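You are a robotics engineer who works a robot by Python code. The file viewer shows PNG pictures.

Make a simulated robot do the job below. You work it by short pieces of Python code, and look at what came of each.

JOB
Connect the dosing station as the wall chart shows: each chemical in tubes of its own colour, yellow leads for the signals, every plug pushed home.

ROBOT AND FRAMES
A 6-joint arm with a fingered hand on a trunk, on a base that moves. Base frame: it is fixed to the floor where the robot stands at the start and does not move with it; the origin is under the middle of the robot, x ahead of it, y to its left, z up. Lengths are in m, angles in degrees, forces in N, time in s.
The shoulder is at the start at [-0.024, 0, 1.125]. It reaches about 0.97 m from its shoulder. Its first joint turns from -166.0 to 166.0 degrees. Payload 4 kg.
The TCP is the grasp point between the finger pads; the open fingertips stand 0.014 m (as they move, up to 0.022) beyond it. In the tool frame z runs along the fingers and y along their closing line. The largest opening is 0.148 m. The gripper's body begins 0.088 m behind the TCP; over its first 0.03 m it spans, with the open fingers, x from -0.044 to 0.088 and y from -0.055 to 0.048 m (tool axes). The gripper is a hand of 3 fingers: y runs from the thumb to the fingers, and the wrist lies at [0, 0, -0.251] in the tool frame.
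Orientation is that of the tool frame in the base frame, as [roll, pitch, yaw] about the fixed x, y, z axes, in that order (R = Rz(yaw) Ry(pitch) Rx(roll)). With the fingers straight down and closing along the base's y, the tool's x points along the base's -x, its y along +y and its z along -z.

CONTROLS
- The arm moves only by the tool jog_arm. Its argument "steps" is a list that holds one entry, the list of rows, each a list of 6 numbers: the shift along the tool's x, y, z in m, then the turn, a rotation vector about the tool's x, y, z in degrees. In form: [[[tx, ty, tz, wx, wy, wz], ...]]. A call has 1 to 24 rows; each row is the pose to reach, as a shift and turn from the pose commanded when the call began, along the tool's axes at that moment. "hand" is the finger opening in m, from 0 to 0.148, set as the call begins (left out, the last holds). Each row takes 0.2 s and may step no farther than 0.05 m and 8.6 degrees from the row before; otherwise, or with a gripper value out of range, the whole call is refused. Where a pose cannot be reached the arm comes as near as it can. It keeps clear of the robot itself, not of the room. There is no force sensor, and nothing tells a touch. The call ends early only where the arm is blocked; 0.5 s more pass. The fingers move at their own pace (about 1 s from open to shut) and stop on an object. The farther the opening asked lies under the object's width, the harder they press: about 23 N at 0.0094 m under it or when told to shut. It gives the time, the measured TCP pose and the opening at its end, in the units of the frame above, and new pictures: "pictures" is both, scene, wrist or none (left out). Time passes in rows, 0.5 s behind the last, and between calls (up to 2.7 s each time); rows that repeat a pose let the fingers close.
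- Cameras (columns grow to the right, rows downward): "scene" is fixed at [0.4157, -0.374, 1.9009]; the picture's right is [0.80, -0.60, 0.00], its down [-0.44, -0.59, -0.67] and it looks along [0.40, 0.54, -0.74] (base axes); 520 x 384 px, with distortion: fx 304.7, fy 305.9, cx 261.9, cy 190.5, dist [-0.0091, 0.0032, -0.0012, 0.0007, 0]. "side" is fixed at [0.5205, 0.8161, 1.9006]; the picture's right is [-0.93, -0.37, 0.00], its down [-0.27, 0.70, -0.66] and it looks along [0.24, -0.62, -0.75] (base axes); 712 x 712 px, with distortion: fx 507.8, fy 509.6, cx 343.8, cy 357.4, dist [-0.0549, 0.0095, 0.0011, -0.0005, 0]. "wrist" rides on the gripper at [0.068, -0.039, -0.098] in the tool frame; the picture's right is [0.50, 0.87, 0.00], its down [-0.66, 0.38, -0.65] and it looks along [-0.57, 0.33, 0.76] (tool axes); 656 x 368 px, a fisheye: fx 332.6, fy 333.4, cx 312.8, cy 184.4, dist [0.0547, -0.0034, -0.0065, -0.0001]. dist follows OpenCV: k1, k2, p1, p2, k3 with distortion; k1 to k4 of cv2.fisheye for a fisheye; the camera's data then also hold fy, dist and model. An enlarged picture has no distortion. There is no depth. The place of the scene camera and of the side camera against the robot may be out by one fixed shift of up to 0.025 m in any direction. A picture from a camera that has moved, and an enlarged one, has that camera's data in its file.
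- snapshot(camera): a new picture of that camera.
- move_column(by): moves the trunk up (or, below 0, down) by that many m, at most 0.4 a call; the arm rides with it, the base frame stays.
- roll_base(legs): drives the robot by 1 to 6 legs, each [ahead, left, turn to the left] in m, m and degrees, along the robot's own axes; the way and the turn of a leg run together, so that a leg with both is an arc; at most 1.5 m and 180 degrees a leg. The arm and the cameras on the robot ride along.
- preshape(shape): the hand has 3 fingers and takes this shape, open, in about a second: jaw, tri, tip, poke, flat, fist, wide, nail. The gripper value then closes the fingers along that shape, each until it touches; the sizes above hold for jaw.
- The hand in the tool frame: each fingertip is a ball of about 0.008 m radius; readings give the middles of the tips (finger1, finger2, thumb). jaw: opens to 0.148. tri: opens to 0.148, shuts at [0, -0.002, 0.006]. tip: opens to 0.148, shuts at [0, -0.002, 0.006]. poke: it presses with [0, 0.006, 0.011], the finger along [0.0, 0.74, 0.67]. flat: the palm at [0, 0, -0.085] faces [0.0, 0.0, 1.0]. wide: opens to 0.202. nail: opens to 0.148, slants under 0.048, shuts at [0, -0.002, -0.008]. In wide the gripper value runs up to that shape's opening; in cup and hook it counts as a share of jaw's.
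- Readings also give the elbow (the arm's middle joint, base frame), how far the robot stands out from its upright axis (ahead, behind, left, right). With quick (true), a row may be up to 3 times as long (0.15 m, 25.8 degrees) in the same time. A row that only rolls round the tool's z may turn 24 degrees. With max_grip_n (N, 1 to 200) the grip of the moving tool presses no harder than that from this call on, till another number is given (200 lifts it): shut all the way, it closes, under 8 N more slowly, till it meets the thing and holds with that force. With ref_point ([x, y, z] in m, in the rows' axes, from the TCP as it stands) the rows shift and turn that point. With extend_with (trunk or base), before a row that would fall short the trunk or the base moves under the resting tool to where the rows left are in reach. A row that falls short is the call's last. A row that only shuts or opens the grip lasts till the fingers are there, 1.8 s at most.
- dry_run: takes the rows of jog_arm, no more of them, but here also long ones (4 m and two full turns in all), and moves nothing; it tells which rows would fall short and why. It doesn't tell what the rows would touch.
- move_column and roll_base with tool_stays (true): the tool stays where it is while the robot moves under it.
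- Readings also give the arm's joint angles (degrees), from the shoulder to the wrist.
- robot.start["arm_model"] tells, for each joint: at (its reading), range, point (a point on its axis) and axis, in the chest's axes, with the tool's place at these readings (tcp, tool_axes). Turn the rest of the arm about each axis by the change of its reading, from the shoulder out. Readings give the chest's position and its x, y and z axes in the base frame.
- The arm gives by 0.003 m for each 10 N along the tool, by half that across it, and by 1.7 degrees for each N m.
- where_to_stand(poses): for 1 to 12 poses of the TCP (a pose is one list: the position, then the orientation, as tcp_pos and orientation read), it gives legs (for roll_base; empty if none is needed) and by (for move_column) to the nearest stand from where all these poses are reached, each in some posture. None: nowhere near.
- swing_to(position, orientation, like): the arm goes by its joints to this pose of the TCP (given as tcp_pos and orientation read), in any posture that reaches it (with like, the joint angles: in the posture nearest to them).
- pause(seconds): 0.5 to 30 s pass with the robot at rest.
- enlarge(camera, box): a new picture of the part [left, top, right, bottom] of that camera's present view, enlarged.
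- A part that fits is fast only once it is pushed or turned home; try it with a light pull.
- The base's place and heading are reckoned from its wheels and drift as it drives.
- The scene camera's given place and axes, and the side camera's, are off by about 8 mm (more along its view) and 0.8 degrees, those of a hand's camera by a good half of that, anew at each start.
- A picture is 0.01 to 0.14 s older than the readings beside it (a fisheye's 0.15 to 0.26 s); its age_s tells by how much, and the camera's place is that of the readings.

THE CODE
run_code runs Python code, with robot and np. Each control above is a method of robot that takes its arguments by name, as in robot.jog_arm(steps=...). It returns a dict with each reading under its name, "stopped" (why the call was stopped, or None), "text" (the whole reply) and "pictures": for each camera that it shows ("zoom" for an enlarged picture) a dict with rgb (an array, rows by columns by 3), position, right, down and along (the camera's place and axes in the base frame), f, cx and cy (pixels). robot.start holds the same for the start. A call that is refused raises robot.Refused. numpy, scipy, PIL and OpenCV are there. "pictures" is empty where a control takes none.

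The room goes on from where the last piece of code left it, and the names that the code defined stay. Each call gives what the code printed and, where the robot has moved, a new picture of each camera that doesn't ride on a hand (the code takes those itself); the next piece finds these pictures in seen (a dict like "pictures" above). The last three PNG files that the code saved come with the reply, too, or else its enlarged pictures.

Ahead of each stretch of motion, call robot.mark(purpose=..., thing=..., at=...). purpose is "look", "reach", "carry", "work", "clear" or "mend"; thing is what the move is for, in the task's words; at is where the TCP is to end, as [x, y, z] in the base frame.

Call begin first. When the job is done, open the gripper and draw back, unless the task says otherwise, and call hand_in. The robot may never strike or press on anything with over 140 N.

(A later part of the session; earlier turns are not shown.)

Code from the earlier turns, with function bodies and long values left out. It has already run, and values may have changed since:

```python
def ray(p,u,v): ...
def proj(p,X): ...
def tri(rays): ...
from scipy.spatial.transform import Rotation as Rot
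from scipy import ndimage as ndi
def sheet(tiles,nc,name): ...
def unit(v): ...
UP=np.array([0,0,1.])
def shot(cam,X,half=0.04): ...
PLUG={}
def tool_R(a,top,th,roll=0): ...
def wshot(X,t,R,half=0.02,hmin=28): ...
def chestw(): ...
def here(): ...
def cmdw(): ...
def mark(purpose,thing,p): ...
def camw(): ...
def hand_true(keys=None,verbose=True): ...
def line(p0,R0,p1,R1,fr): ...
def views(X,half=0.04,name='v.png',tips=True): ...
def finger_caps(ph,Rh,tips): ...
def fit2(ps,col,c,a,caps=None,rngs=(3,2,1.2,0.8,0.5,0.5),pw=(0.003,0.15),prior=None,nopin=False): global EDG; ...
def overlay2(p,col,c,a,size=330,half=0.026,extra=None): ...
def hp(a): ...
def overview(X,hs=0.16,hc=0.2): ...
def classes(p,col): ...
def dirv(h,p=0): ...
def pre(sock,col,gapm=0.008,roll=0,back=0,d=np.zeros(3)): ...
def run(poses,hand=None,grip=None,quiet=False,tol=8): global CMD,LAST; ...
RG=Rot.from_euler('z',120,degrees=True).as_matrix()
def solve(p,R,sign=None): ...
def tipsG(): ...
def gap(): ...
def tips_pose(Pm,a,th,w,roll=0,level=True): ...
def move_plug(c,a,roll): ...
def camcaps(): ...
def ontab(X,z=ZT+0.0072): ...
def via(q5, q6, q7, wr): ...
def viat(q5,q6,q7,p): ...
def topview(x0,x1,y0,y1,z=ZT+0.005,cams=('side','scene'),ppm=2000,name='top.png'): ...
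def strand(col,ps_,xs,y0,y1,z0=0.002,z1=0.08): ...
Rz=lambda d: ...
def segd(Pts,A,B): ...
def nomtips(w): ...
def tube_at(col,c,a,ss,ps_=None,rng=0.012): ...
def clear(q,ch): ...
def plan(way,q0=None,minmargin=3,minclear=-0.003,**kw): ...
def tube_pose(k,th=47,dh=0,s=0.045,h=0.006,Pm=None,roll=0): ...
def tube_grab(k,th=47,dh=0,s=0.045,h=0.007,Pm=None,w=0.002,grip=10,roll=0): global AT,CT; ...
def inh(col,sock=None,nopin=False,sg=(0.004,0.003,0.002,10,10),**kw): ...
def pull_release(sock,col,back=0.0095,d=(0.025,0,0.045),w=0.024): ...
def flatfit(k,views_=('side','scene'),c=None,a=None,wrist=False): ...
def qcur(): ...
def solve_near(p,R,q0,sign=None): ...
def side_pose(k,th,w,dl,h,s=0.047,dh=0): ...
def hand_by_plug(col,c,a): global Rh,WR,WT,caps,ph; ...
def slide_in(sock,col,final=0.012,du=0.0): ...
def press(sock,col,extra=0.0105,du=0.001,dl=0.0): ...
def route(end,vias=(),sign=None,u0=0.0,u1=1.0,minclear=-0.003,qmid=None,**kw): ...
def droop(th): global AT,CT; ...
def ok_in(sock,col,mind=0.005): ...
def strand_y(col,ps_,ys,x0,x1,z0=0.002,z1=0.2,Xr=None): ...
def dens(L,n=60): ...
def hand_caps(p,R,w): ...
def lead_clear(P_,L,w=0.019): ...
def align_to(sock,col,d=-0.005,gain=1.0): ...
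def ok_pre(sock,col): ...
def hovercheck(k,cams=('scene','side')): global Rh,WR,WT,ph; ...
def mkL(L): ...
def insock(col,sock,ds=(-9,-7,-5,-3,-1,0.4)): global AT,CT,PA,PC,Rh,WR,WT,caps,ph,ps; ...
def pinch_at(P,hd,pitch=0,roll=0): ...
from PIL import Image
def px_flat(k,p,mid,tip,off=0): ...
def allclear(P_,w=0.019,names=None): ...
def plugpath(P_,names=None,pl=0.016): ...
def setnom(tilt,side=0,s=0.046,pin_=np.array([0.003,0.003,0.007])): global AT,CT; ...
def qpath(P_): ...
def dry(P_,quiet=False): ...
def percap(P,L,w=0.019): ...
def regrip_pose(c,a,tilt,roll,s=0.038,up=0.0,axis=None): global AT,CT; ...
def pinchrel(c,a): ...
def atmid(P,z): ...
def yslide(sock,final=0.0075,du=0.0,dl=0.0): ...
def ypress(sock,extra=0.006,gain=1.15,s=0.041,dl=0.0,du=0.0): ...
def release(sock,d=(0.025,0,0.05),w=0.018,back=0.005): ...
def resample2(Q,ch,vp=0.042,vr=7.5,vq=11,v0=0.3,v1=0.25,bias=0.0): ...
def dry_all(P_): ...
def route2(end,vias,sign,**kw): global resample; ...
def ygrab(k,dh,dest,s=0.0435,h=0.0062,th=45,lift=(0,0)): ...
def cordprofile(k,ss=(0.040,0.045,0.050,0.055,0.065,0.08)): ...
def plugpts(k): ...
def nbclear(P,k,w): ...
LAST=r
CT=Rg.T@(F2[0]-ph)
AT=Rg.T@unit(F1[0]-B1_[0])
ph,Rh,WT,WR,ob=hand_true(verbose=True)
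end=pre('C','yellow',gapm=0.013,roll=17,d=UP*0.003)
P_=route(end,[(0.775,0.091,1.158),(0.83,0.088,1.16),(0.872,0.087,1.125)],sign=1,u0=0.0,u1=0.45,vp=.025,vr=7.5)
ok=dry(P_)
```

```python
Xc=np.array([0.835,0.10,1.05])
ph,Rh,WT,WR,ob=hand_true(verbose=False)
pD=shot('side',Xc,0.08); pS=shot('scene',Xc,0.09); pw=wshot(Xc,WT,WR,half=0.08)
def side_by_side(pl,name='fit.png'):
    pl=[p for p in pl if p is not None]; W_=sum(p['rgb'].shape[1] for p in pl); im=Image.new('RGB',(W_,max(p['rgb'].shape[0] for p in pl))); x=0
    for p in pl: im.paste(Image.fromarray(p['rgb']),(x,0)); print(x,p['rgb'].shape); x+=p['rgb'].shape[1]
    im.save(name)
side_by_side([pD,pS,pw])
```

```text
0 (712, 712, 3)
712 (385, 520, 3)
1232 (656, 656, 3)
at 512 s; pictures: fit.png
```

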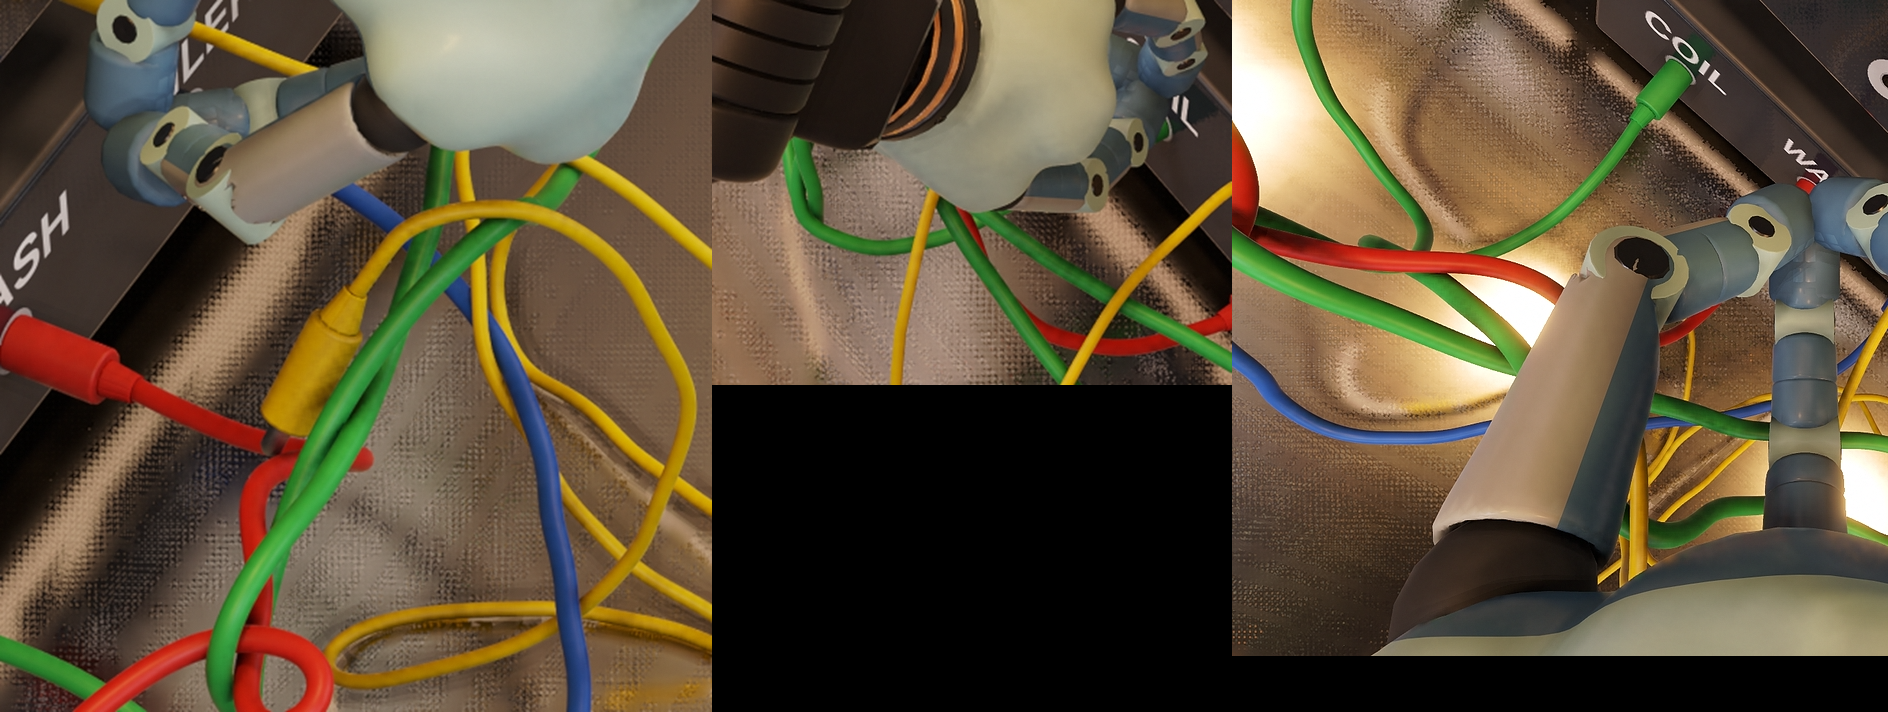

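```python
for th in (20,28):
  for hd in (0,20):
    e=tips_pose(np.array([0.868,0.125,1.155]),dirv(hd),th,0.005,roll=0); q=solve_near(*e,qcur(),1); print(th,hd,np.degrees(q).round(),clear(q,chestw()),(e[0]-0.251*e[1][:,2]).round(3))
```

```text
20 0 [11. 18. 78.  6. 58. 47.] (np.float64(0.051556451331265116), 'panel2') [0.785 0.125 1.398]
20 20 [14. 20. 75. 14. 62. 21.] (np.float64(0.054108466205131114), 'panel2') [0.79  0.097 1.398]
28 0 [12. 13. 87. 10. 45. 43.] (np.float64(0.05994326718907661), 'panel2') [0.752 0.125 1.384]
28 20 [16. 16. 84. 23. 52. 14.] (np.float64(0.06172346277066437), 'panel2') [0.759 0.085 1.384]
at 512 s; pictures: none, as the robot has not moved
```

```python
e=tips_pose(np.array([0.868,0.125,1.158]),dirv(5),25,0.005,roll=0)
P_=route(e,[(0.884,0.092,1.12)],sign=1,u0=0.15,u1=1.0,vp=.025,vr=7.5); allclear(P_,0.02,('G1','G2','Y2D')); ok=dry(P_); print(ok); assert ok[0]
mark('mend','yellow lead plug that slipped onto the green tubes',e[0]); run(P_,hand=0.02)
Xc=np.array([0.84,0.10,1.06]); ph,Rh,WT,WR,ob=hand_true(verbose=True)
pD=shot('side',Xc,0.07); pS=shot('scene',Xc,0.08); pw=wshot(Xc,WT,WR,half=0.07); side_by_side([pD,pS,pw])
```

```text
rows 8 min clear 0.054 panel2 at 4 margin 42 min|q6| 21 end q [12. 15. 83. 11. 51. 38.]
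(0.886 0.086 1.100 h-16 p49 r17) (0.885 0.091 1.116 h-11 p48 r16) (0.883 0.095 1.127 h-4 p45 r14) (0.881 0.100 1.137 h2 p41 r11) (0.878 0.107 1.147 h8 p37 r7) (0.875 0.114 1.155 h13 p33 r4) (0.872 0.120 1.161 h15 p30 r1) (0.870 0.125 1.165 h17 p28 r-0) (0.870 0.125 1.165 h17 p28 r-0)
G1: 12/4 27/4 39/4 49/4 60/4 68/3 71/6 73/6
G2: -10/5 -0/5 13/5 22/4 29/4 34/4 38/4 41/3
Y2D: 0/5 14/4 25/4 36/4 49/4 61/4 71/4 78/4
every row is in reach
(True, 'every row is in reach')
t 516.1 err [-1.5 -1.7  2. ] [ 0.1 -0.5 -0.2] w 0.0186 tips [[15.1, 8.4, 5.9], [-15.2, 9.0, 6.4], [0.1, -17.7, 6.2]] q [13. 15. 83. 12. 50. 37.]
pnp ['B', 'C'] dt [ 1.4644 -1.9215  0.1822] dr [-0.043  -0.059  -0.0148] res [0.03 0.03]
0 (712, 712, 3)
712 (385, 520, 3)
1232 (656, 656, 3)
at 516 s; pictures: scene, side, fit.png
```

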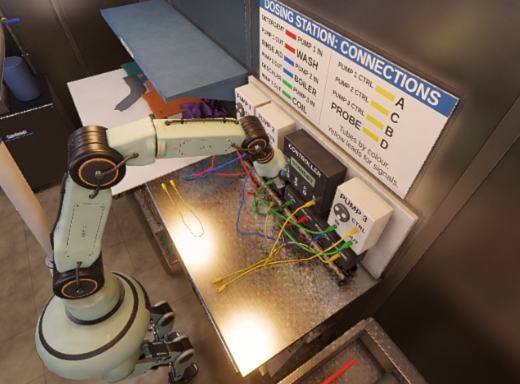

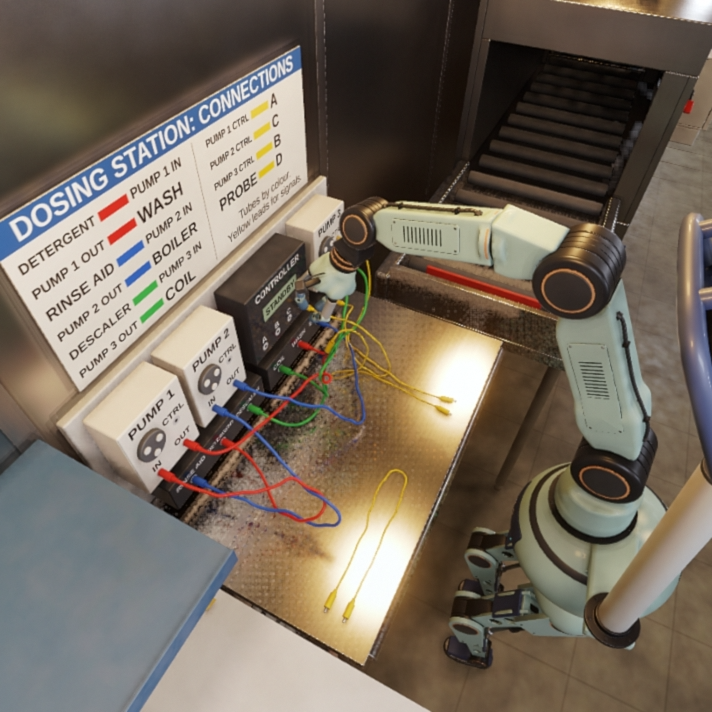

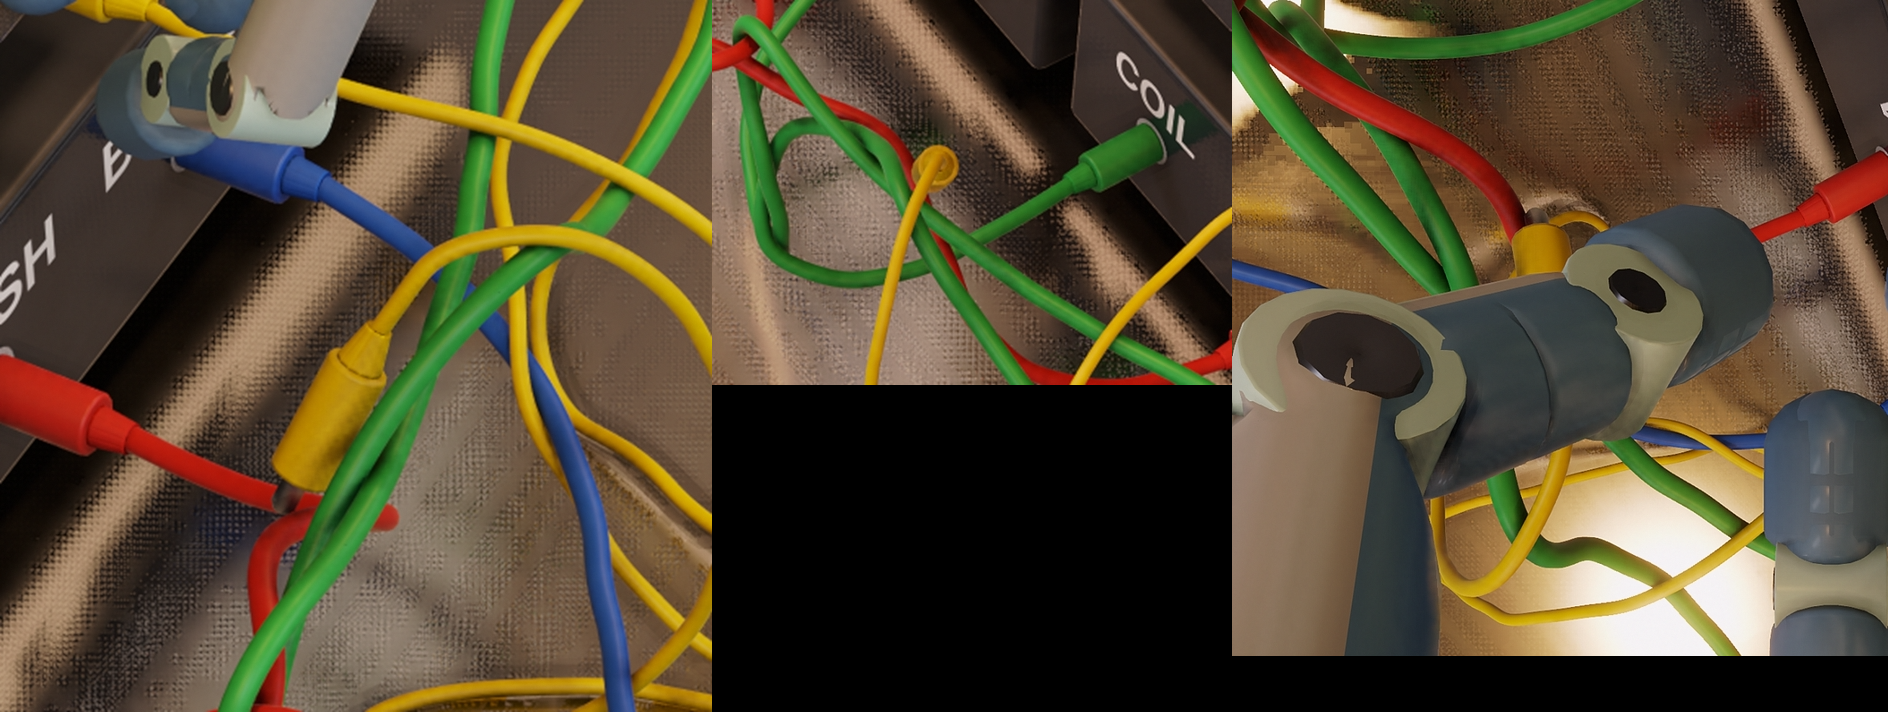

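```python
def match(pA,ptsA,pB,polyB):
    polyB=np.array(polyB,float); t=np.linspace(0,len(polyB)-1,300); B=np.stack([np.interp(t,np.arange(len(polyB)),polyB[:,i]) for i in (0,1)],1); out=[]
    for u,v in ptsA:
        rs=[tri([ray(pA,u,v),ray(pB,*b)]) for b in B]; i=np.argmin([r[1][0] for r in rs]); out.append(rs[i][0]); print((u,v),B[i].round(),rs[i][0].round(4),'%.1f'%(rs[i][1][0]*2000))
    return np.array(out)
f_=tri([ray(pD,303,473),ray(pS,223,169)]); s_=tri([ray(pD,357,368),ray(pS,224,167)]); print(f_,s_)
a_=unit(f_[0]-s_[0]); caps=finger_caps(ph,Rh,LAST['fingertips'])
pp=[shot('side',f_[0]-0.012*a_,0.035),shot('scene',f_[0]-0.012*a_,0.035)]
c_,a_,info=fit2(pp,'yellow',f_[0],a_,caps,nopin=True,rngs=(2,1.5,1,0.7,0.5)); print(c_,a_,hp(a_),info)
cord=match(pD,[(381,325),(405,290),(440,257),(480,240),(530,235),(580,242),(630,262),(670,295),(705,345)],pS,[(226,158),(219,163),(212,178),(200,210),(188,250),(175,310),(165,380)])
print(np.r_[0,np.cumsum(np.linalg.norm(np.diff(cord,axis=0),axis=1))].round(3)+0.036, c_-0.036*a_)
print('G2'); g2=match(pD,[(700,70),(650,160),(600,225),(540,262),(480,305),(420,370),(370,450),(320,560)],pS,[(310,380),(262,300),(215,235),(185,195),(140,155),(90,100),(40,25)])
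print('G1'); g1=match(pD,[(495,20),(480,150),(462,250),(440,320),(410,410),(380,480)],pS,[(515,380),(400,325),(300,275),(215,220),(180,165),(150,135)])
sheet([overlay2(p,'yellow',c_,a_,size=340,half=0.03) for p in pp],3,'seat.png')
```

```text
(array([0.8438, 0.1214, 1.0474]), [np.float64(0.0010586120897671072), np.float64(0.0010586120897671874)]) (array([0.8354, 0.1095, 1.0684]), [np.float64(0.00040440674832700833), np.float64(0.00040440674832735186)])
[0.8435 0.1223 1.0467] [ 0.2824  0.4847 -0.8278] heading 59.8 pitch -55.9 [(144, 0.79), (70, 0.47)]
(381, 325) [225. 159.] [0.832  0.1057 1.0786] 0.0
(405, 290) [226. 158.] [0.8286 0.1014 1.0857] 0.0
(440, 257) [221. 162.] [0.8229 0.0969 1.0929] 0.0
(480, 240) [213. 175.] [0.8163 0.0924 1.0959] 0.0
(530, 235) [203. 201.] [0.808  0.0868 1.0953] 0.0
(580, 242) [192. 235.] [0.7996 0.0812 1.0912] 0.1
(630, 262) [182. 277.] [0.7912 0.0753 1.0833] 0.0
(670, 295) [173. 322.] [0.7842 0.0703 1.0717] 0.1
(705, 345) [166. 374.] [0.7781 0.0657 1.0552] 0.0
[0.036 0.045 0.055 0.064 0.074 0.085 0.098 0.112 0.13 ] [0.8333 0.1048 1.0765]
G2
(700, 70) [309. 378.] [0.7964 0.0224 1.0871] 0.0
(650, 160) [310. 380.] [0.8043 0.0314 1.0676] 2.2
(600, 225) [310. 380.] [0.8119 0.039  1.0526] 1.5
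(540, 262) [160. 173.] [0.8011 0.0991 1.1019] 0.0
(480, 305) [185. 195.] [0.8124 0.0988 1.084 ] 3.1
(420, 370) [185. 195.] [0.8207 0.1075 1.0698] 5.4
(370, 450) [185. 195.] [0.8281 0.1172 1.0535] 4.3
(320, 560) [181. 191.] [0.8354 0.1309 1.0336] 0.0
G1
(495, 20) [471. 359.] [0.8474 0.0073 1.07  ] 0.1
(480, 150) [371. 311.] [0.8373 0.0408 1.066 ] 0.1
(462, 250) [306. 278.] [0.8316 0.0646 1.0613] 0.0
(440, 320) [265. 253.] [0.8295 0.0816 1.0579] 0.0
(410, 410) [214. 219.] [0.8269 0.1038 1.0542] 0.0
(380, 480) [215. 219.] [0.8319 0.1112 1.0402] 3.2
at 516 s; pictures: seat.png
```

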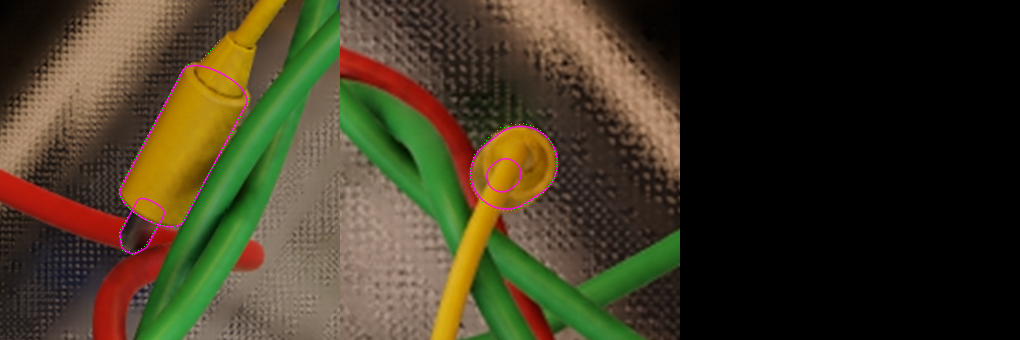

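```python
PLUG['Y4b']=(c_,a_); CORD=cord.copy()
pD2=shot('side',Xc,0.10); pS2=shot('scene',Xc,0.13)
def slices_y(col,ps_,ys,xr,zr,thr=2.3,Xr=None):
    DT=[ndi.distance_transform_edt(classes(p,col)[0])/(p['f']/np.linalg.norm(Xr-p['position']))*1000 for p in ps_]
    for y in ys:
        xx,zz=np.meshgrid(np.arange(*xr,0.0005),np.arange(*zr,0.0005)); Pt=np.stack([xx.ravel(),np.full(xx.size,y),zz.ravel()],1)
        v=np.min([ndi.map_coordinates(D,proj(p,Pt)[:,::-1].T,order=1) for D,p in zip(DT,ps_)],0).reshape(xx.shape); lab,n=ndi.label(v>thr); o=[]
        for i in range(1,n+1): m=lab==i; o.append((round(float(xx[m].mean()),4),round(float(zz[m].mean()),4),int(m.sum())))
        print(round(y,3),o)
slices_y('green',[pD2,pS2],np.arange(0.0,0.18,0.015),(0.78,0.87),(1.02,1.13),Xr=Xc)
slices_y('red',[pD2,pS2],np.arange(0.09,0.19,0.02),(0.78,0.89),(0.96,1.1),Xr=Xc)
```

```text
0.0 [(0.8165, 1.0337, 2), (0.8157, 1.0355, 6), (0.8147, 1.038, 6), (0.8137, 1.0405, 6), (0.813, 1.0422, 2), (0.8125, 1.0437, 2), (0.812, 1.045, 3), (0.8115, 1.0465, 3), (0.811, 1.048, 3), (0.8105, 1.0492, 2), (0.81, 1.0507, 2), (0.8095, 1.052, 3), (0.809, 1.0532, 2), (0.8085, 1.0545, 1), (0.8514, 1.0582, 15), (0.8505, 1.061, 1)]
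0.015 [(0.8185, 1.032, 1), (0.818, 1.033, 1), (0.8175, 1.0342, 2), (0.817, 1.0352, 2), (0.811, 1.0495, 3), (0.8105, 1.0507, 2), (0.81, 1.052, 3), (0.847, 1.0588, 9)]
0.03 [(0.8135, 1.0465, 1), (0.813, 1.048, 1), (0.8125, 1.049, 1), (0.812, 1.05, 1), (0.8115, 1.051, 1), (0.8055, 1.0652, 2), (0.805, 1.0665, 1), (0.8045, 1.0675, 1), (0.804, 1.0685, 1)]
0.045 [(0.8374, 1.0587, 26), (0.808, 1.0625, 1), (0.794, 1.0975, 1), (0.7935, 1.099, 1), (0.793, 1.1005, 1), (0.792, 1.103, 1), (0.7915, 1.1042, 2), (0.791, 1.1057, 2), (0.7905, 1.1067, 2), (0.79, 1.1082, 2), (0.7895, 1.1097, 2), (0.789, 1.111, 3), (0.7885, 1.1122, 2), (0.829, 1.1295, 1)]
0.06 [(0.8287, 1.1022, 12), (0.791, 1.1065, 1), (0.7905, 1.1072, 2)]
0.075 [(0.8307, 1.0578, 22), (0.8295, 1.0615, 1)]
0.09 [(0.828, 1.0577, 43), (0.8161, 1.0779, 4)]
0.105 [(0.8347, 1.0434, 9), (0.8335, 1.0452, 2), (0.8302, 1.0501, 53), (0.8064, 1.0999, 63), (0.801, 1.1077, 2), (0.8005, 1.1085, 1)]
0.12 [(0.8415, 1.0245, 1), (0.841, 1.0255, 3), (0.829, 1.0502, 2), (0.8241, 1.0637, 270)]
0.135 [(0.838, 1.031, 1), (0.8282, 1.0535, 545), (0.818, 1.074, 1)]
0.15 [(0.841, 1.024, 1), (0.8405, 1.025, 1), (0.84, 1.0262, 2), (0.8395, 1.027, 1), (0.839, 1.0277, 2), (0.8385, 1.0292, 2), (0.8317, 1.0441, 143), (0.8255, 1.0557, 2), (0.825, 1.0567, 2), (0.8245, 1.0577, 2), (0.824, 1.0587, 2), (0.8235, 1.0597, 2), (0.823, 1.0607, 2), (0.8225, 1.062, 1), (0.822, 1.063, 1), (0.8215, 1.064, 1), (0.821, 1.065, 1), (0.816, 1.078, 1)]
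0.165 [(0.827, 1.0555, 1), (0.8265, 1.0567, 2), (0.826, 1.0582, 2), (0.824, 1.0632, 2), (0.8235, 1.0642, 2), (0.823, 1.065, 1), (0.8225, 1.0662, 2), (0.8217, 1.068, 6), (0.821, 1.0697, 2), (0.8205, 1.0712, 2), (0.8195, 1.0735, 9), (0.8131, 1.0894, 142), (0.8085, 1.0985, 1)]
0.09 []
0.11 []
0.13 []
0.15 []
0.17 []
at 516 s; pictures: 3021_zoom.png, 3022_zoom.png
```

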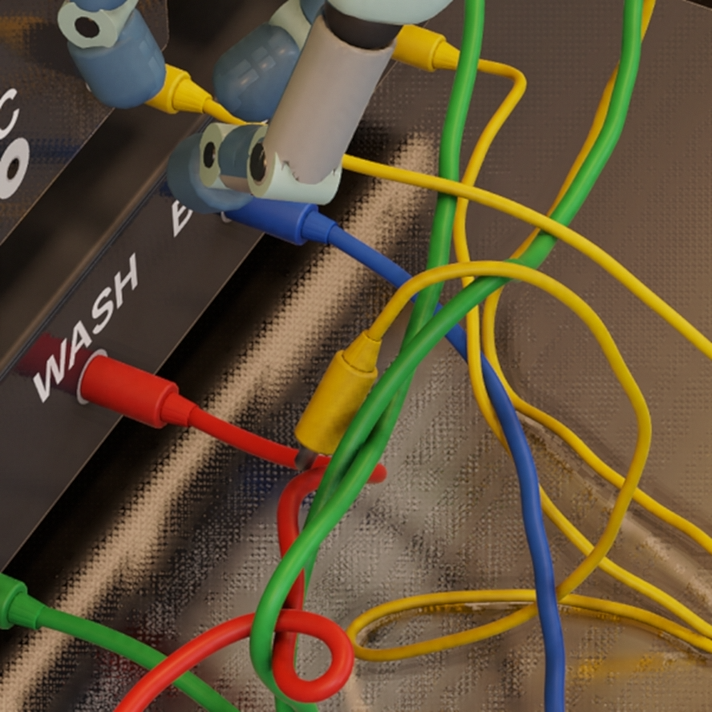

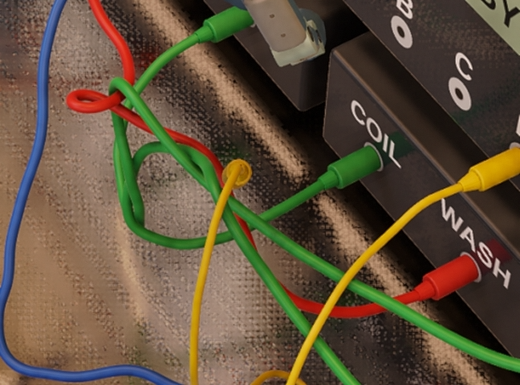

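```python
print('G2a'); g2a=match(pD,[(420,370),(370,450),(320,560),(270,625),(235,690)],pw,[(0,45),(40,100),(120,190),(205,285),(240,340),(262,420),(270,480)])
print('G2b'); g2b=match(pD,[(700,70),(650,160),(600,225),(540,262),(480,305),(420,370)],pw,[(205,285),(240,340),(262,420),(270,480),(280,520),(310,550),(350,550),(390,558),(440,590),(500,650)])
print('G1'); g1b=match(pD,[(495,20),(480,150),(462,250),(440,320),(410,410),(380,480),(330,550)],pw,[(50,10),(150,130),(200,200),(235,280),(300,370),(385,450),(450,490),(530,550)])
print('cord'); cw=match(pD,[(580,242),(630,262),(670,295),(705,345)],pw,[(328,450),(315,510),(285,565),(250,590),(215,570),(205,510)])
```

```text
G2a
(420, 370) [249. 373.] [0.8196 0.1157 1.0804] 0.1
(370, 450) [207. 288.] [0.823  0.1329 1.0734] 0.1
(320, 560) [103. 171.] [0.8216 0.1609 1.0709] 0.1
(270, 625) [14. 64.] [0.8223 0.1831 1.0754] 0.0
(235, 690) [ 0. 45.] [0.8237 0.1884 1.0631] 7.6
G2b
(700, 70) [500. 650.] [ 0.8144 -0.0277  1.0343] 3.4
(650, 160) [455. 605.] [0.8137 0.0024 1.0371] 0.3
(600, 225) [392. 559.] [0.8112 0.039  1.0522] 0.1
(540, 262) [284. 524.] [0.8059 0.0865 1.0883] 0.1
(480, 305) [267. 457.] [0.8126 0.1014 1.0878] 0.1
(420, 370) [249. 373.] [0.8196 0.1157 1.0804] 0.1
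G1
(495, 20) [530. 550.] [0.8419 0.0325 1.086 ] 14.2
(480, 150) [494. 523.] [0.8396 0.0351 1.0599] 0.1
(462, 250) [413. 467.] [0.8319 0.064  1.0605] 0.0
(440, 320) [352. 419.] [0.8278 0.0855 1.0623] 0.2
(410, 410) [285. 349.] [0.8253 0.1075 1.0585] 0.0
(380, 480) [241. 288.] [0.8255 0.123  1.0535] 0.2
(330, 550) [205. 212.] [0.8292 0.1397 1.0484] 0.0
cord
(580, 242) [223. 574.] [0.7949 0.0938 1.1048] 0.0
(630, 262) [243. 586.] [0.7899 0.0788 1.087 ] 0.0
(670, 295) [263. 581.] [0.7866 0.0636 1.0645] 0.0
(705, 345) [224. 575.] [0.7779 0.0662 1.0557] 0.0
at 516 s; pictures: none, as the robot has not moved
```

```python
G2n=dens(np.array([(0.8137,0.002,1.037),(0.811,0.039,1.052),(0.807,0.065,1.075),(0.806,0.0865,1.088),(0.8126,0.101,1.088),(0.820,0.116,1.080),(0.823,0.133,1.073),(0.8216,0.161,1.071),(0.822,0.183,1.075)]))
G1n=dens(np.array([(0.85,0.0,1.06),(0.84,0.035,1.06),(0.832,0.064,1.06),(0.828,0.0855,1.062),(0.825,0.1075,1.058),(0.8255,0.123,1.054),(0.829,0.14,1.048)]))
CL=dens(np.array(CORD[3:]))
Pp=np.array([0.8296,0.1020,1.0842]); ac=unit(np.array([0.39,0.49,-0.78]))
def airpose(P,a,t,roll,w=0.005,up=0.0):
    R=tool_R(a,'thumb',t,roll); return P-R@np.array([0,(0.008+w/2)/2,0.0058]),R@RG.T
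def dcaps(Pz,L,w,r0=0.0034):
    return np.round([1000*(segd(L,A,B).min()-r-r0) for A,B,r in hand_caps(Pz[0],Pz[1],w)[:9]]).astype(int).tolist()
for t in (50,58):
  for roll in (-30,0,20,40,60):
    Pz=airpose(Pp,ac,t,roll); q=solve_near(*Pz,qcur(),1); Rg=Pz[1]@RG
    print(t,roll,'left',(-Rg[:,0]).round(2),'z',Rg[:,2].round(2),'G2',dcaps(Pz,G2n,0.016),'G1',min(dcaps(Pz,G1n,0.016)),'cord',min(dcaps(Pz,CL,0.016,0.0021)),np.degrees(q).round(),np.round(clear(q,chestw())[0],3))
```

```text
50 -30 left [-0.92  0.23 -0.31] z [ 0.28 -0.16 -0.95] G2 [0, 9, 35, 16, 29, 53, -9, -1, 29] G1 9 cord 3 [  8.  16.  93.  -8.  47. -19.] 0.098
50 0 left [-0.78  0.62  0.  ] z [-0.01 -0.02 -1.  ] G2 [9, 23, 53, 15, 26, 50, -14, 4, 35] G1 10 cord 5 [11. 29. 70.  0. 75. -3.] 0.072
50 20 left [-0.57  0.79  0.21] z [-0.17  0.14 -0.98] G2 [13, 30, 60, 12, 19, 44, -10, 8, 39] G1 5 cord 7 [14. 38. 53.  7. 92.  9.] 0.049
50 40 left [-0.29  0.87  0.4 ] z [-0.26  0.33 -0.91] G2 [17, 35, 65, 9, 9, 35, -5, 12, 43] G1 1 cord 9 [ 18.  49.  36.  17. 108.  24.] 0.029
Traceback (most recent call last):
  File "code448", line 12, in <module>
    print(t,roll,'left',(-Rg[:,0]).round(2),'z',Rg[:,2].round(2),'G2',dcaps(Pz,G2n,0.016),'G1',min(dcaps(Pz,G1n,0.016)),'cord',min(dcaps(Pz,CL,0.016,0.0021)),np.degrees(q).round(),np.round(clear(q,chestw())[0],3))
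                                                                                                                                                              ~~~~~~~~~~^^^
TypeError: loop of ufunc does not support argument 0 of type NoneType which has no callable degrees method
at 516 s; pictures: none, as the robot has not moved
```

```python
Pp=c_-0.036*a_-0.007*unit(np.array([0.38,0.47,-0.80]))+np.array([-0.0006,0.0004,0.001]); print(Pp)
for t,roll,aa in ((58,30,ac),(58,40,ac),(58,50,ac),(64,40,ac),(64,50,ac),(55,20,unit([0.52,0.35,-0.78])),(55,30,unit([0.52,0.35,-0.78])),(60,30,unit([0.5,0.45,-0.74])),(55,10,unit([0.6,0.25,-0.76]))):
    aa=np.array(aa); Pz=airpose(Pp,aa,t,roll); q=solve_near(*Pz,qcur(),1); Rg=Pz[1]@RG
    if q is None: print(t,roll,'none'); continue
    print(t,roll,'left',(-Rg[:,0]).round(2),'skew %.0f'%np.degrees(np.arcsin(-Rg[:,0]@ac)),'t_eff %.0f'%np.degrees(np.arctan2(Rg[:,2]@ac,-Rg[:,1]@ac)),'z',Rg[:,2].round(2),'G2',dcaps(Pz,G2n,0.014),'G1',min(dcaps(Pz,G1n,0.014)),'cord',min(dcaps(Pz,CL,0.014,0.0021)),np.degrees(q).round(),np.round(clear(q,chestw())[0],3))
```

```text
[0.8301 0.1019 1.0831]
58 30 left [-0.43  0.84  0.31] skew -0 t_eff 58 z [-0.1   0.3  -0.95] G2 [16, 33, 63, 11, 12, 35, -9, 7, 38] G1 2 cord 8 [18. 38. 56. 17. 90. 13.] 0.056
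58 40 left [-0.29  0.87  0.4 ] skew -0 t_eff 58 z [-0.13  0.38 -0.92] G2 [17, 35, 66, 8, 8, 30, -7, 9, 40] G1 0 cord 9 [20. 41. 51. 21. 96. 21.] 0.048
58 50 left [-0.13  0.87  0.48] skew 0 t_eff 58 z [-0.15  0.46 -0.87] G2 [19, 37, 67, 3, 3, 25, -4, 11, 42] G1 -1 cord 9 [ 22.  45.  47.  25. 101.  29.] 0.035
64 40 left [-0.29  0.87  0.4 ] skew 0 t_eff 64 z [-0.03  0.41 -0.91] G2 [18, 36, 65, 6, 6, 27, -7, 8, 39] G1 0 cord 9 [22. 37. 60. 24. 88. 18.] 0.063
64 50 left [-0.13  0.87  0.48] skew 0 t_eff 64 z [-0.05  0.48 -0.88] G2 [19, 38, 66, 2, 1, 22, -4, 11, 40] G1 -1 cord 10 [23. 39. 57. 28. 92. 26.] 0.053
55 20 left [-0.3   0.93  0.21] skew 10 t_eff 60 z [-0.03  0.21 -0.98] G2 [18, 35, 64, 8, 8, 33, -9, 7, 39] G1 3 cord 9 [17. 33. 64. 14. 82. 22.] 0.066
55 30 left [-0.16  0.94  0.31] skew 9 t_eff 62 z [-0.06  0.31 -0.95] G2 [19, 37, 66, 4, 4, 28, -6, 10, 41] G1 1 cord 8 [19. 36. 60. 18. 87. 28.] 0.057
60 30 left [-0.3   0.89  0.34] skew 3 t_eff 66 z [ 0.03  0.36 -0.93] G2 [18, 36, 65, 6, 6, 27, -8, 7, 38] G1 1 cord 9 [21. 33. 66. 23. 82. 16.] 0.071
55 10 left [-0.26  0.96  0.11] skew 16 t_eff 63 z [ 0.06  0.13 -0.99] G2 [18, 35, 64, 7, 7, 33, -10, 6, 39] G1 4 cord 7 [16. 28. 72. 11. 72. 26.] 0.074
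at 516 s; pictures: none, as the robot has not moved
```

```python
GP=airpose(Pp,ac,56,35); Rg=GP[1]@RG; uu=unit(np.cross(ac,-Rg[:,0])); appr=unit(-Rg[:,2]+0.45*uu); print(uu,appr)
hov=(GP[0]+appr*0.028,GP[1]); setnom(56)
P_=route(hov,[(0.858,0.105,1.14)],sign=1,u0=0,u1=0.95,vp=.02,vr=7.5)
lead_clear(P_,G2n,0.016); lead_clear(P_,dens(np.array(CORD)),0.016); allclear(P_,0.016,('Y2D',)); ok=dry(P_); print(ok); assert ok[0]
mark('mend','yellow lead plug hanging on the green tubes',GP[0]); run(P_,hand=0.015)
ph,Rh,WT,WR,ob=hand_true(verbose=True); print('true-cmd',(ph-cmdw()[0])*1000)
Xc=(Pp+ph)/2; ps_=views(Xc,half=0.05)
```

```text
[0.8466 0.1426 0.5128] [ 0.4067 -0.2008  0.8912]
rows 8 min clear 0.04 panel4 at 7 margin 12 min|q6| 56 end q [ 19.  45.  40.  18. 103.  20.]
(0.867 0.119 1.160 h7 p-34 r1) (0.864 0.113 1.153 h11 p-39 r3) (0.861 0.109 1.146 h18 p-43 r7) (0.858 0.105 1.140 h26 p-47 r10) (0.855 0.102 1.132 h35 p-50 r14) (0.852 0.099 1.125 h44 p-51 r18) (0.849 0.097 1.119 h49 p-51 r20) (0.847 0.096 1.113 h51 p-51 r21) (0.847 0.096 1.113 h51 p-51 r21)
65/3 58/3 51/3 44/3 37/6 30/6 23/6 18/6
55/3 48/3 40/3 33/3 26/3 21/3 16/3 11/6
Y2D: 72/4 63/4 54/4 45/4 36/4 28/4 21/4 16/4
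every row is in reach
(True, 'every row is in reach')
t 518.1 err [-0.8  0.   1.7] [-0.1 -0.5 -0.1] w 0.0153 tips [[13.8, 7.1, 5.8], [-12.1, 7.9, 5.6], [0.6, -16.6, 5.9]] q [ 19.  44.  41.  18. 102.  19.]
pnp ['B', 'C'] dt [ 2.1829 -3.2737  3.2793] dr [-0.0386 -0.0845 -0.0842] res [0.06 0.04]
true-cmd [ 1.4904 -3.2952  4.9526]
at 518 s; pictures: scene, side, v.png
```

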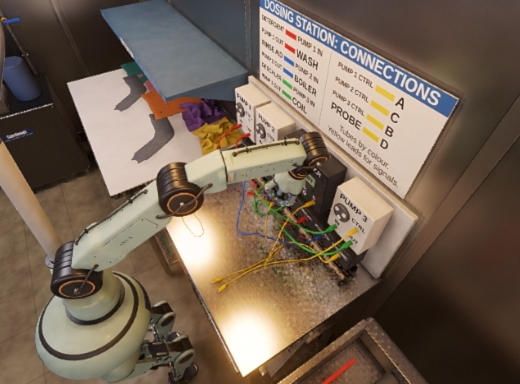

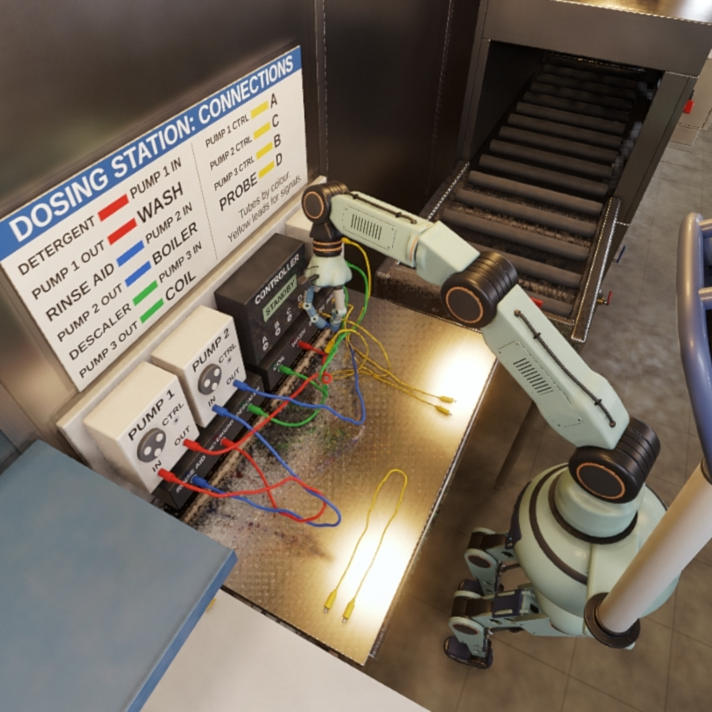

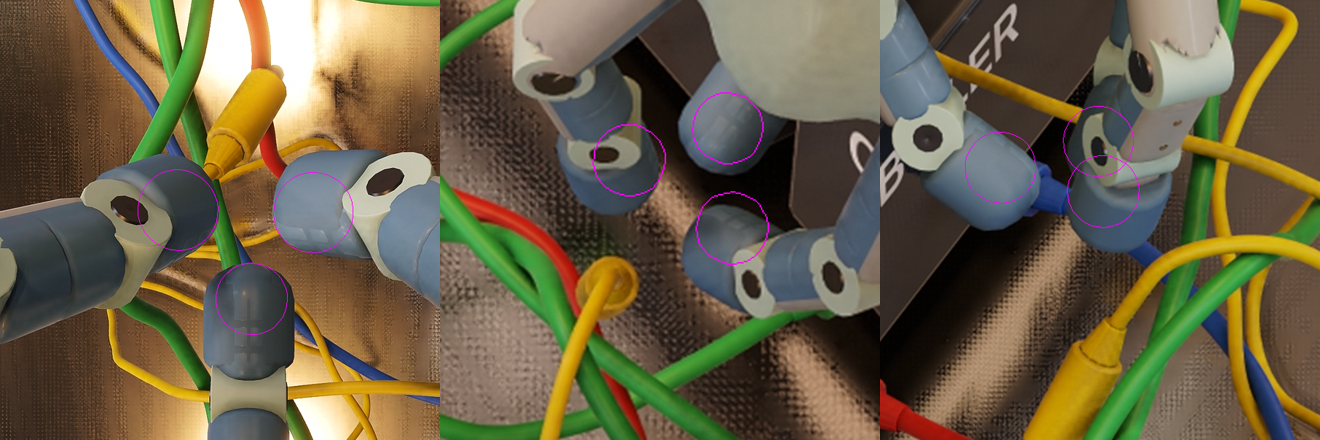

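```python
caps=finger_caps(ph,Rh,LAST['fingertips'])
pp=[shot('side',c_-0.012*a_,0.035),shot('scene',c_-0.012*a_,0.035)]
c2,a2,info=fit2(pp,'yellow',c_,a_,caps,nopin=True,rngs=(2,1.5,1,0.7,0.5)); print('fixed',c2,a2,info)
tl=[]
for nm,(t_,R_) in (('pnp',(WT,WR)),('read',camw())):
    pw=wshot(c_-0.015*a_,t_,R_,half=0.035)
    c3,a3,info=fit2([pw],'yellow',c2,a2,caps,nopin=True,rngs=(4,3,2,1.2,0.7,0.5),prior=lambda c,a:(a-a2)/0.02*0.5); d=c3-c2; print(nm,(d*1000).round(1),'along view %.1f'%(d@unit(c2-t_)*1000),info)
    tl+=[overlay2(pw,'yellow',c2,a2,size=340,half=0.03),overlay2(pw,'yellow',c3,a3,size=340,half=0.03)]
sheet(tl,4,'fit.png')
ph_p,Rh_p=ph.copy(),Rh.copy(); ph,Rh=here(); WT,WR=camw(); ps_=views(Xc,half=0.05)
```

```text
fixed [0.8435 0.1222 1.0467] [ 0.2835  0.4814 -0.8294] [(144, 0.78), (70, 0.49)]
pnp [ 0.7 -0.4  6.4] along view -6.4 [(130, 0.95)]
read [-1.6  3.   3.3] along view -3.3 [(131, 0.93)]
at 518 s; pictures: fit.png, v.png
```

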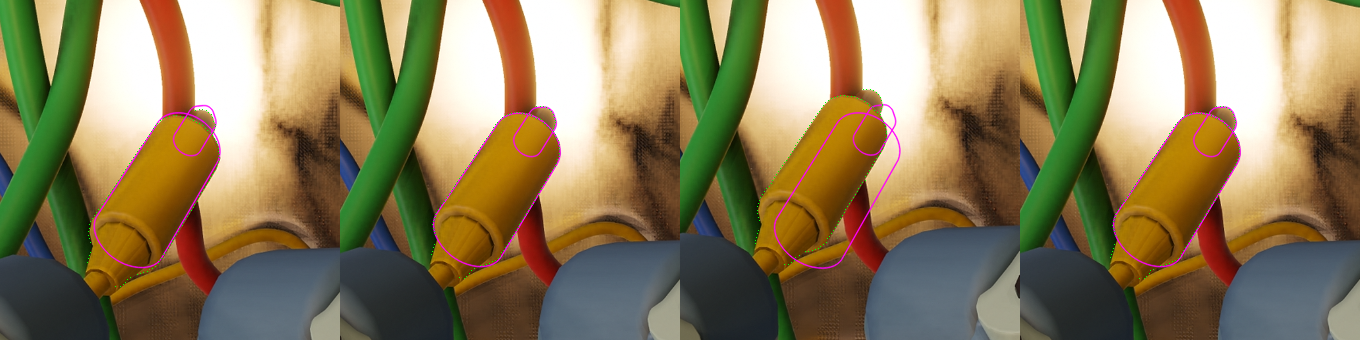

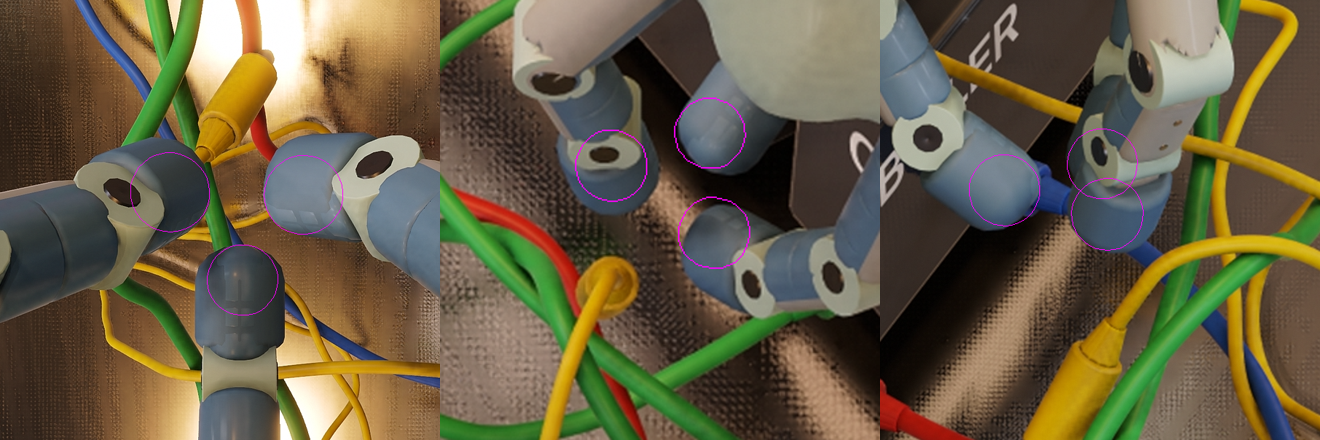

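```python
pc,Rc=cmdw(); off=(here()[0]-pc)+np.array([0.0005,-0.001,0.0]); tgt=GP[0]-off
run(line(pc,Rc,tgt,GP[1],(0.3,0.62,0.88,1)))
ph,Rh=here(); WT,WR=camw(); caps=finger_caps(ph,Rh,LAST['fingertips'])
pp=[shot('side',c_-0.012*a_,0.035),shot('scene',c_-0.012*a_,0.035)]
c2,a2,info=fit2(pp,'yellow',c_,a_,caps,nopin=True,rngs=(3,2,1.5,1,0.7,0.5)); print('fixed',c2,a2,info)
Rg=Rh@RG; l=unit(-Rg[:,0]-ac*(-Rg[:,0]@ac)); u=np.cross(ac,l)
for nm,f in zip('RLT',tipsG()): d=ph+Rg@f-(Pp+c2-c_); print(nm,np.round([d@ac*1e3,d@l*1e3,d@u*1e3],1))
ps_=views(Pp+0.005*ac,half=0.035)
```

```text
t 519.1 err [ 1.  -0.5  1.2] [-0.1 -0.4 -0.1] w 0.0153 tips [[13.8, 7.1, 5.8], [-12.1, 7.9, 5.6], [0.6, -16.6, 5.9]] q [19. 41. 51. 18. 95. 17.]
fixed [0.8436 0.1229 1.0449] [ 0.3027  0.4698 -0.8293] [(137, 0.76), (37, 0.76)]
R [ -1.5 -13.    0.7]
L [-1.9 14.6 -0.5]
T [10.9  0.6 19. ]
at 519 s; pictures: scene, side, v.png
```

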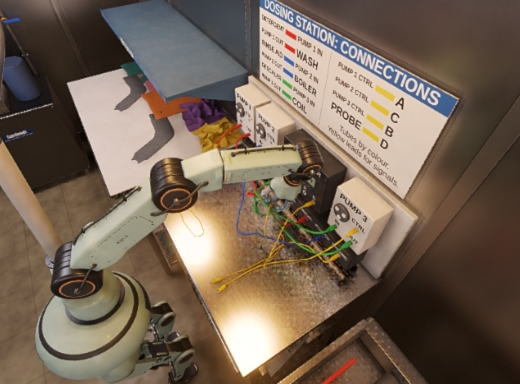

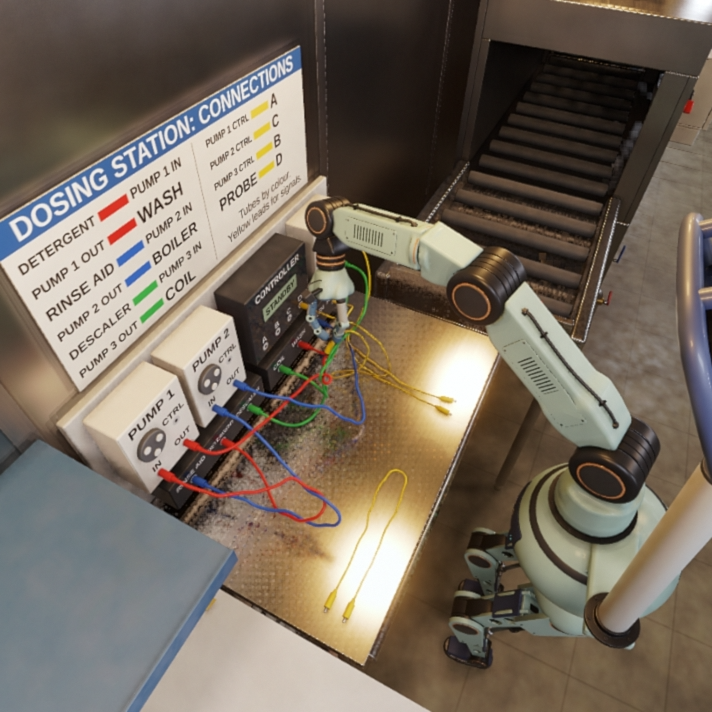

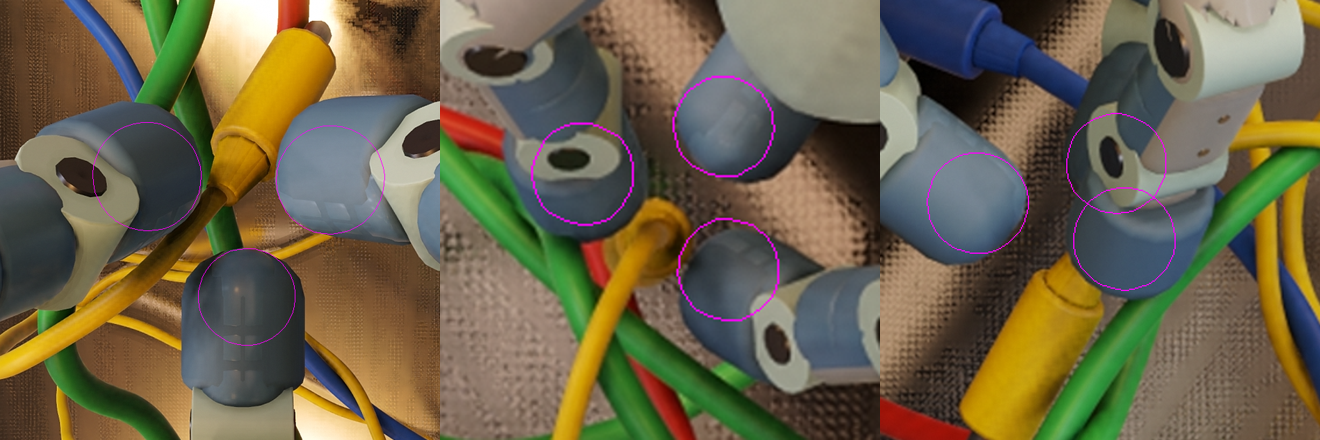

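```python
pc,Rc=cmdw(); run([(pc+(-u*0.004-l*0.0012)*f,Rc) for f in (0.6,1)])
ph,Rh=here(); WT,WR=camw(); caps=finger_caps(ph,Rh,LAST['fingertips'])
pp=[shot('side',c_-0.012*a_,0.035),shot('scene',c_-0.012*a_,0.035)]
c2,a2,info=fit2(pp,'yellow',c2,a2,caps,nopin=True,rngs=(3,2,1.5,1,0.7,0.5)); print('fixed',c2,a2,info)
Rg=Rh@RG; Pq=Pp+(c2-0.043*a2)-(c_-0.043*a_)
for nm,f in zip('RLT',tipsG()): d=ph+Rg@f-Pq; print(nm,np.round([d@ac*1e3,d@l*1e3,d@u*1e3],1))
ps_=views(Pp+0.005*ac,half=0.035)
```

```text
t 519.8 err [ 0.1 -1.5  1.2] [-0.1 -0.4 -0.1] w 0.0153 tips [[13.8, 7.1, 5.8], [-12.1, 7.9, 5.6], [0.6, -16.6, 5.9]] q [19. 40. 53. 17. 94. 17.]
fixed [0.8423 0.1207 1.0435] [ 0.38    0.4588 -0.8032] [(136, 0.7), (32, 0.66)]
R [ -1.6 -14.9   1.9]
L [-2.  12.7  0.7]
T [10.8 -1.3 20.1]
at 520 s; pictures: scene, side, v.png
```

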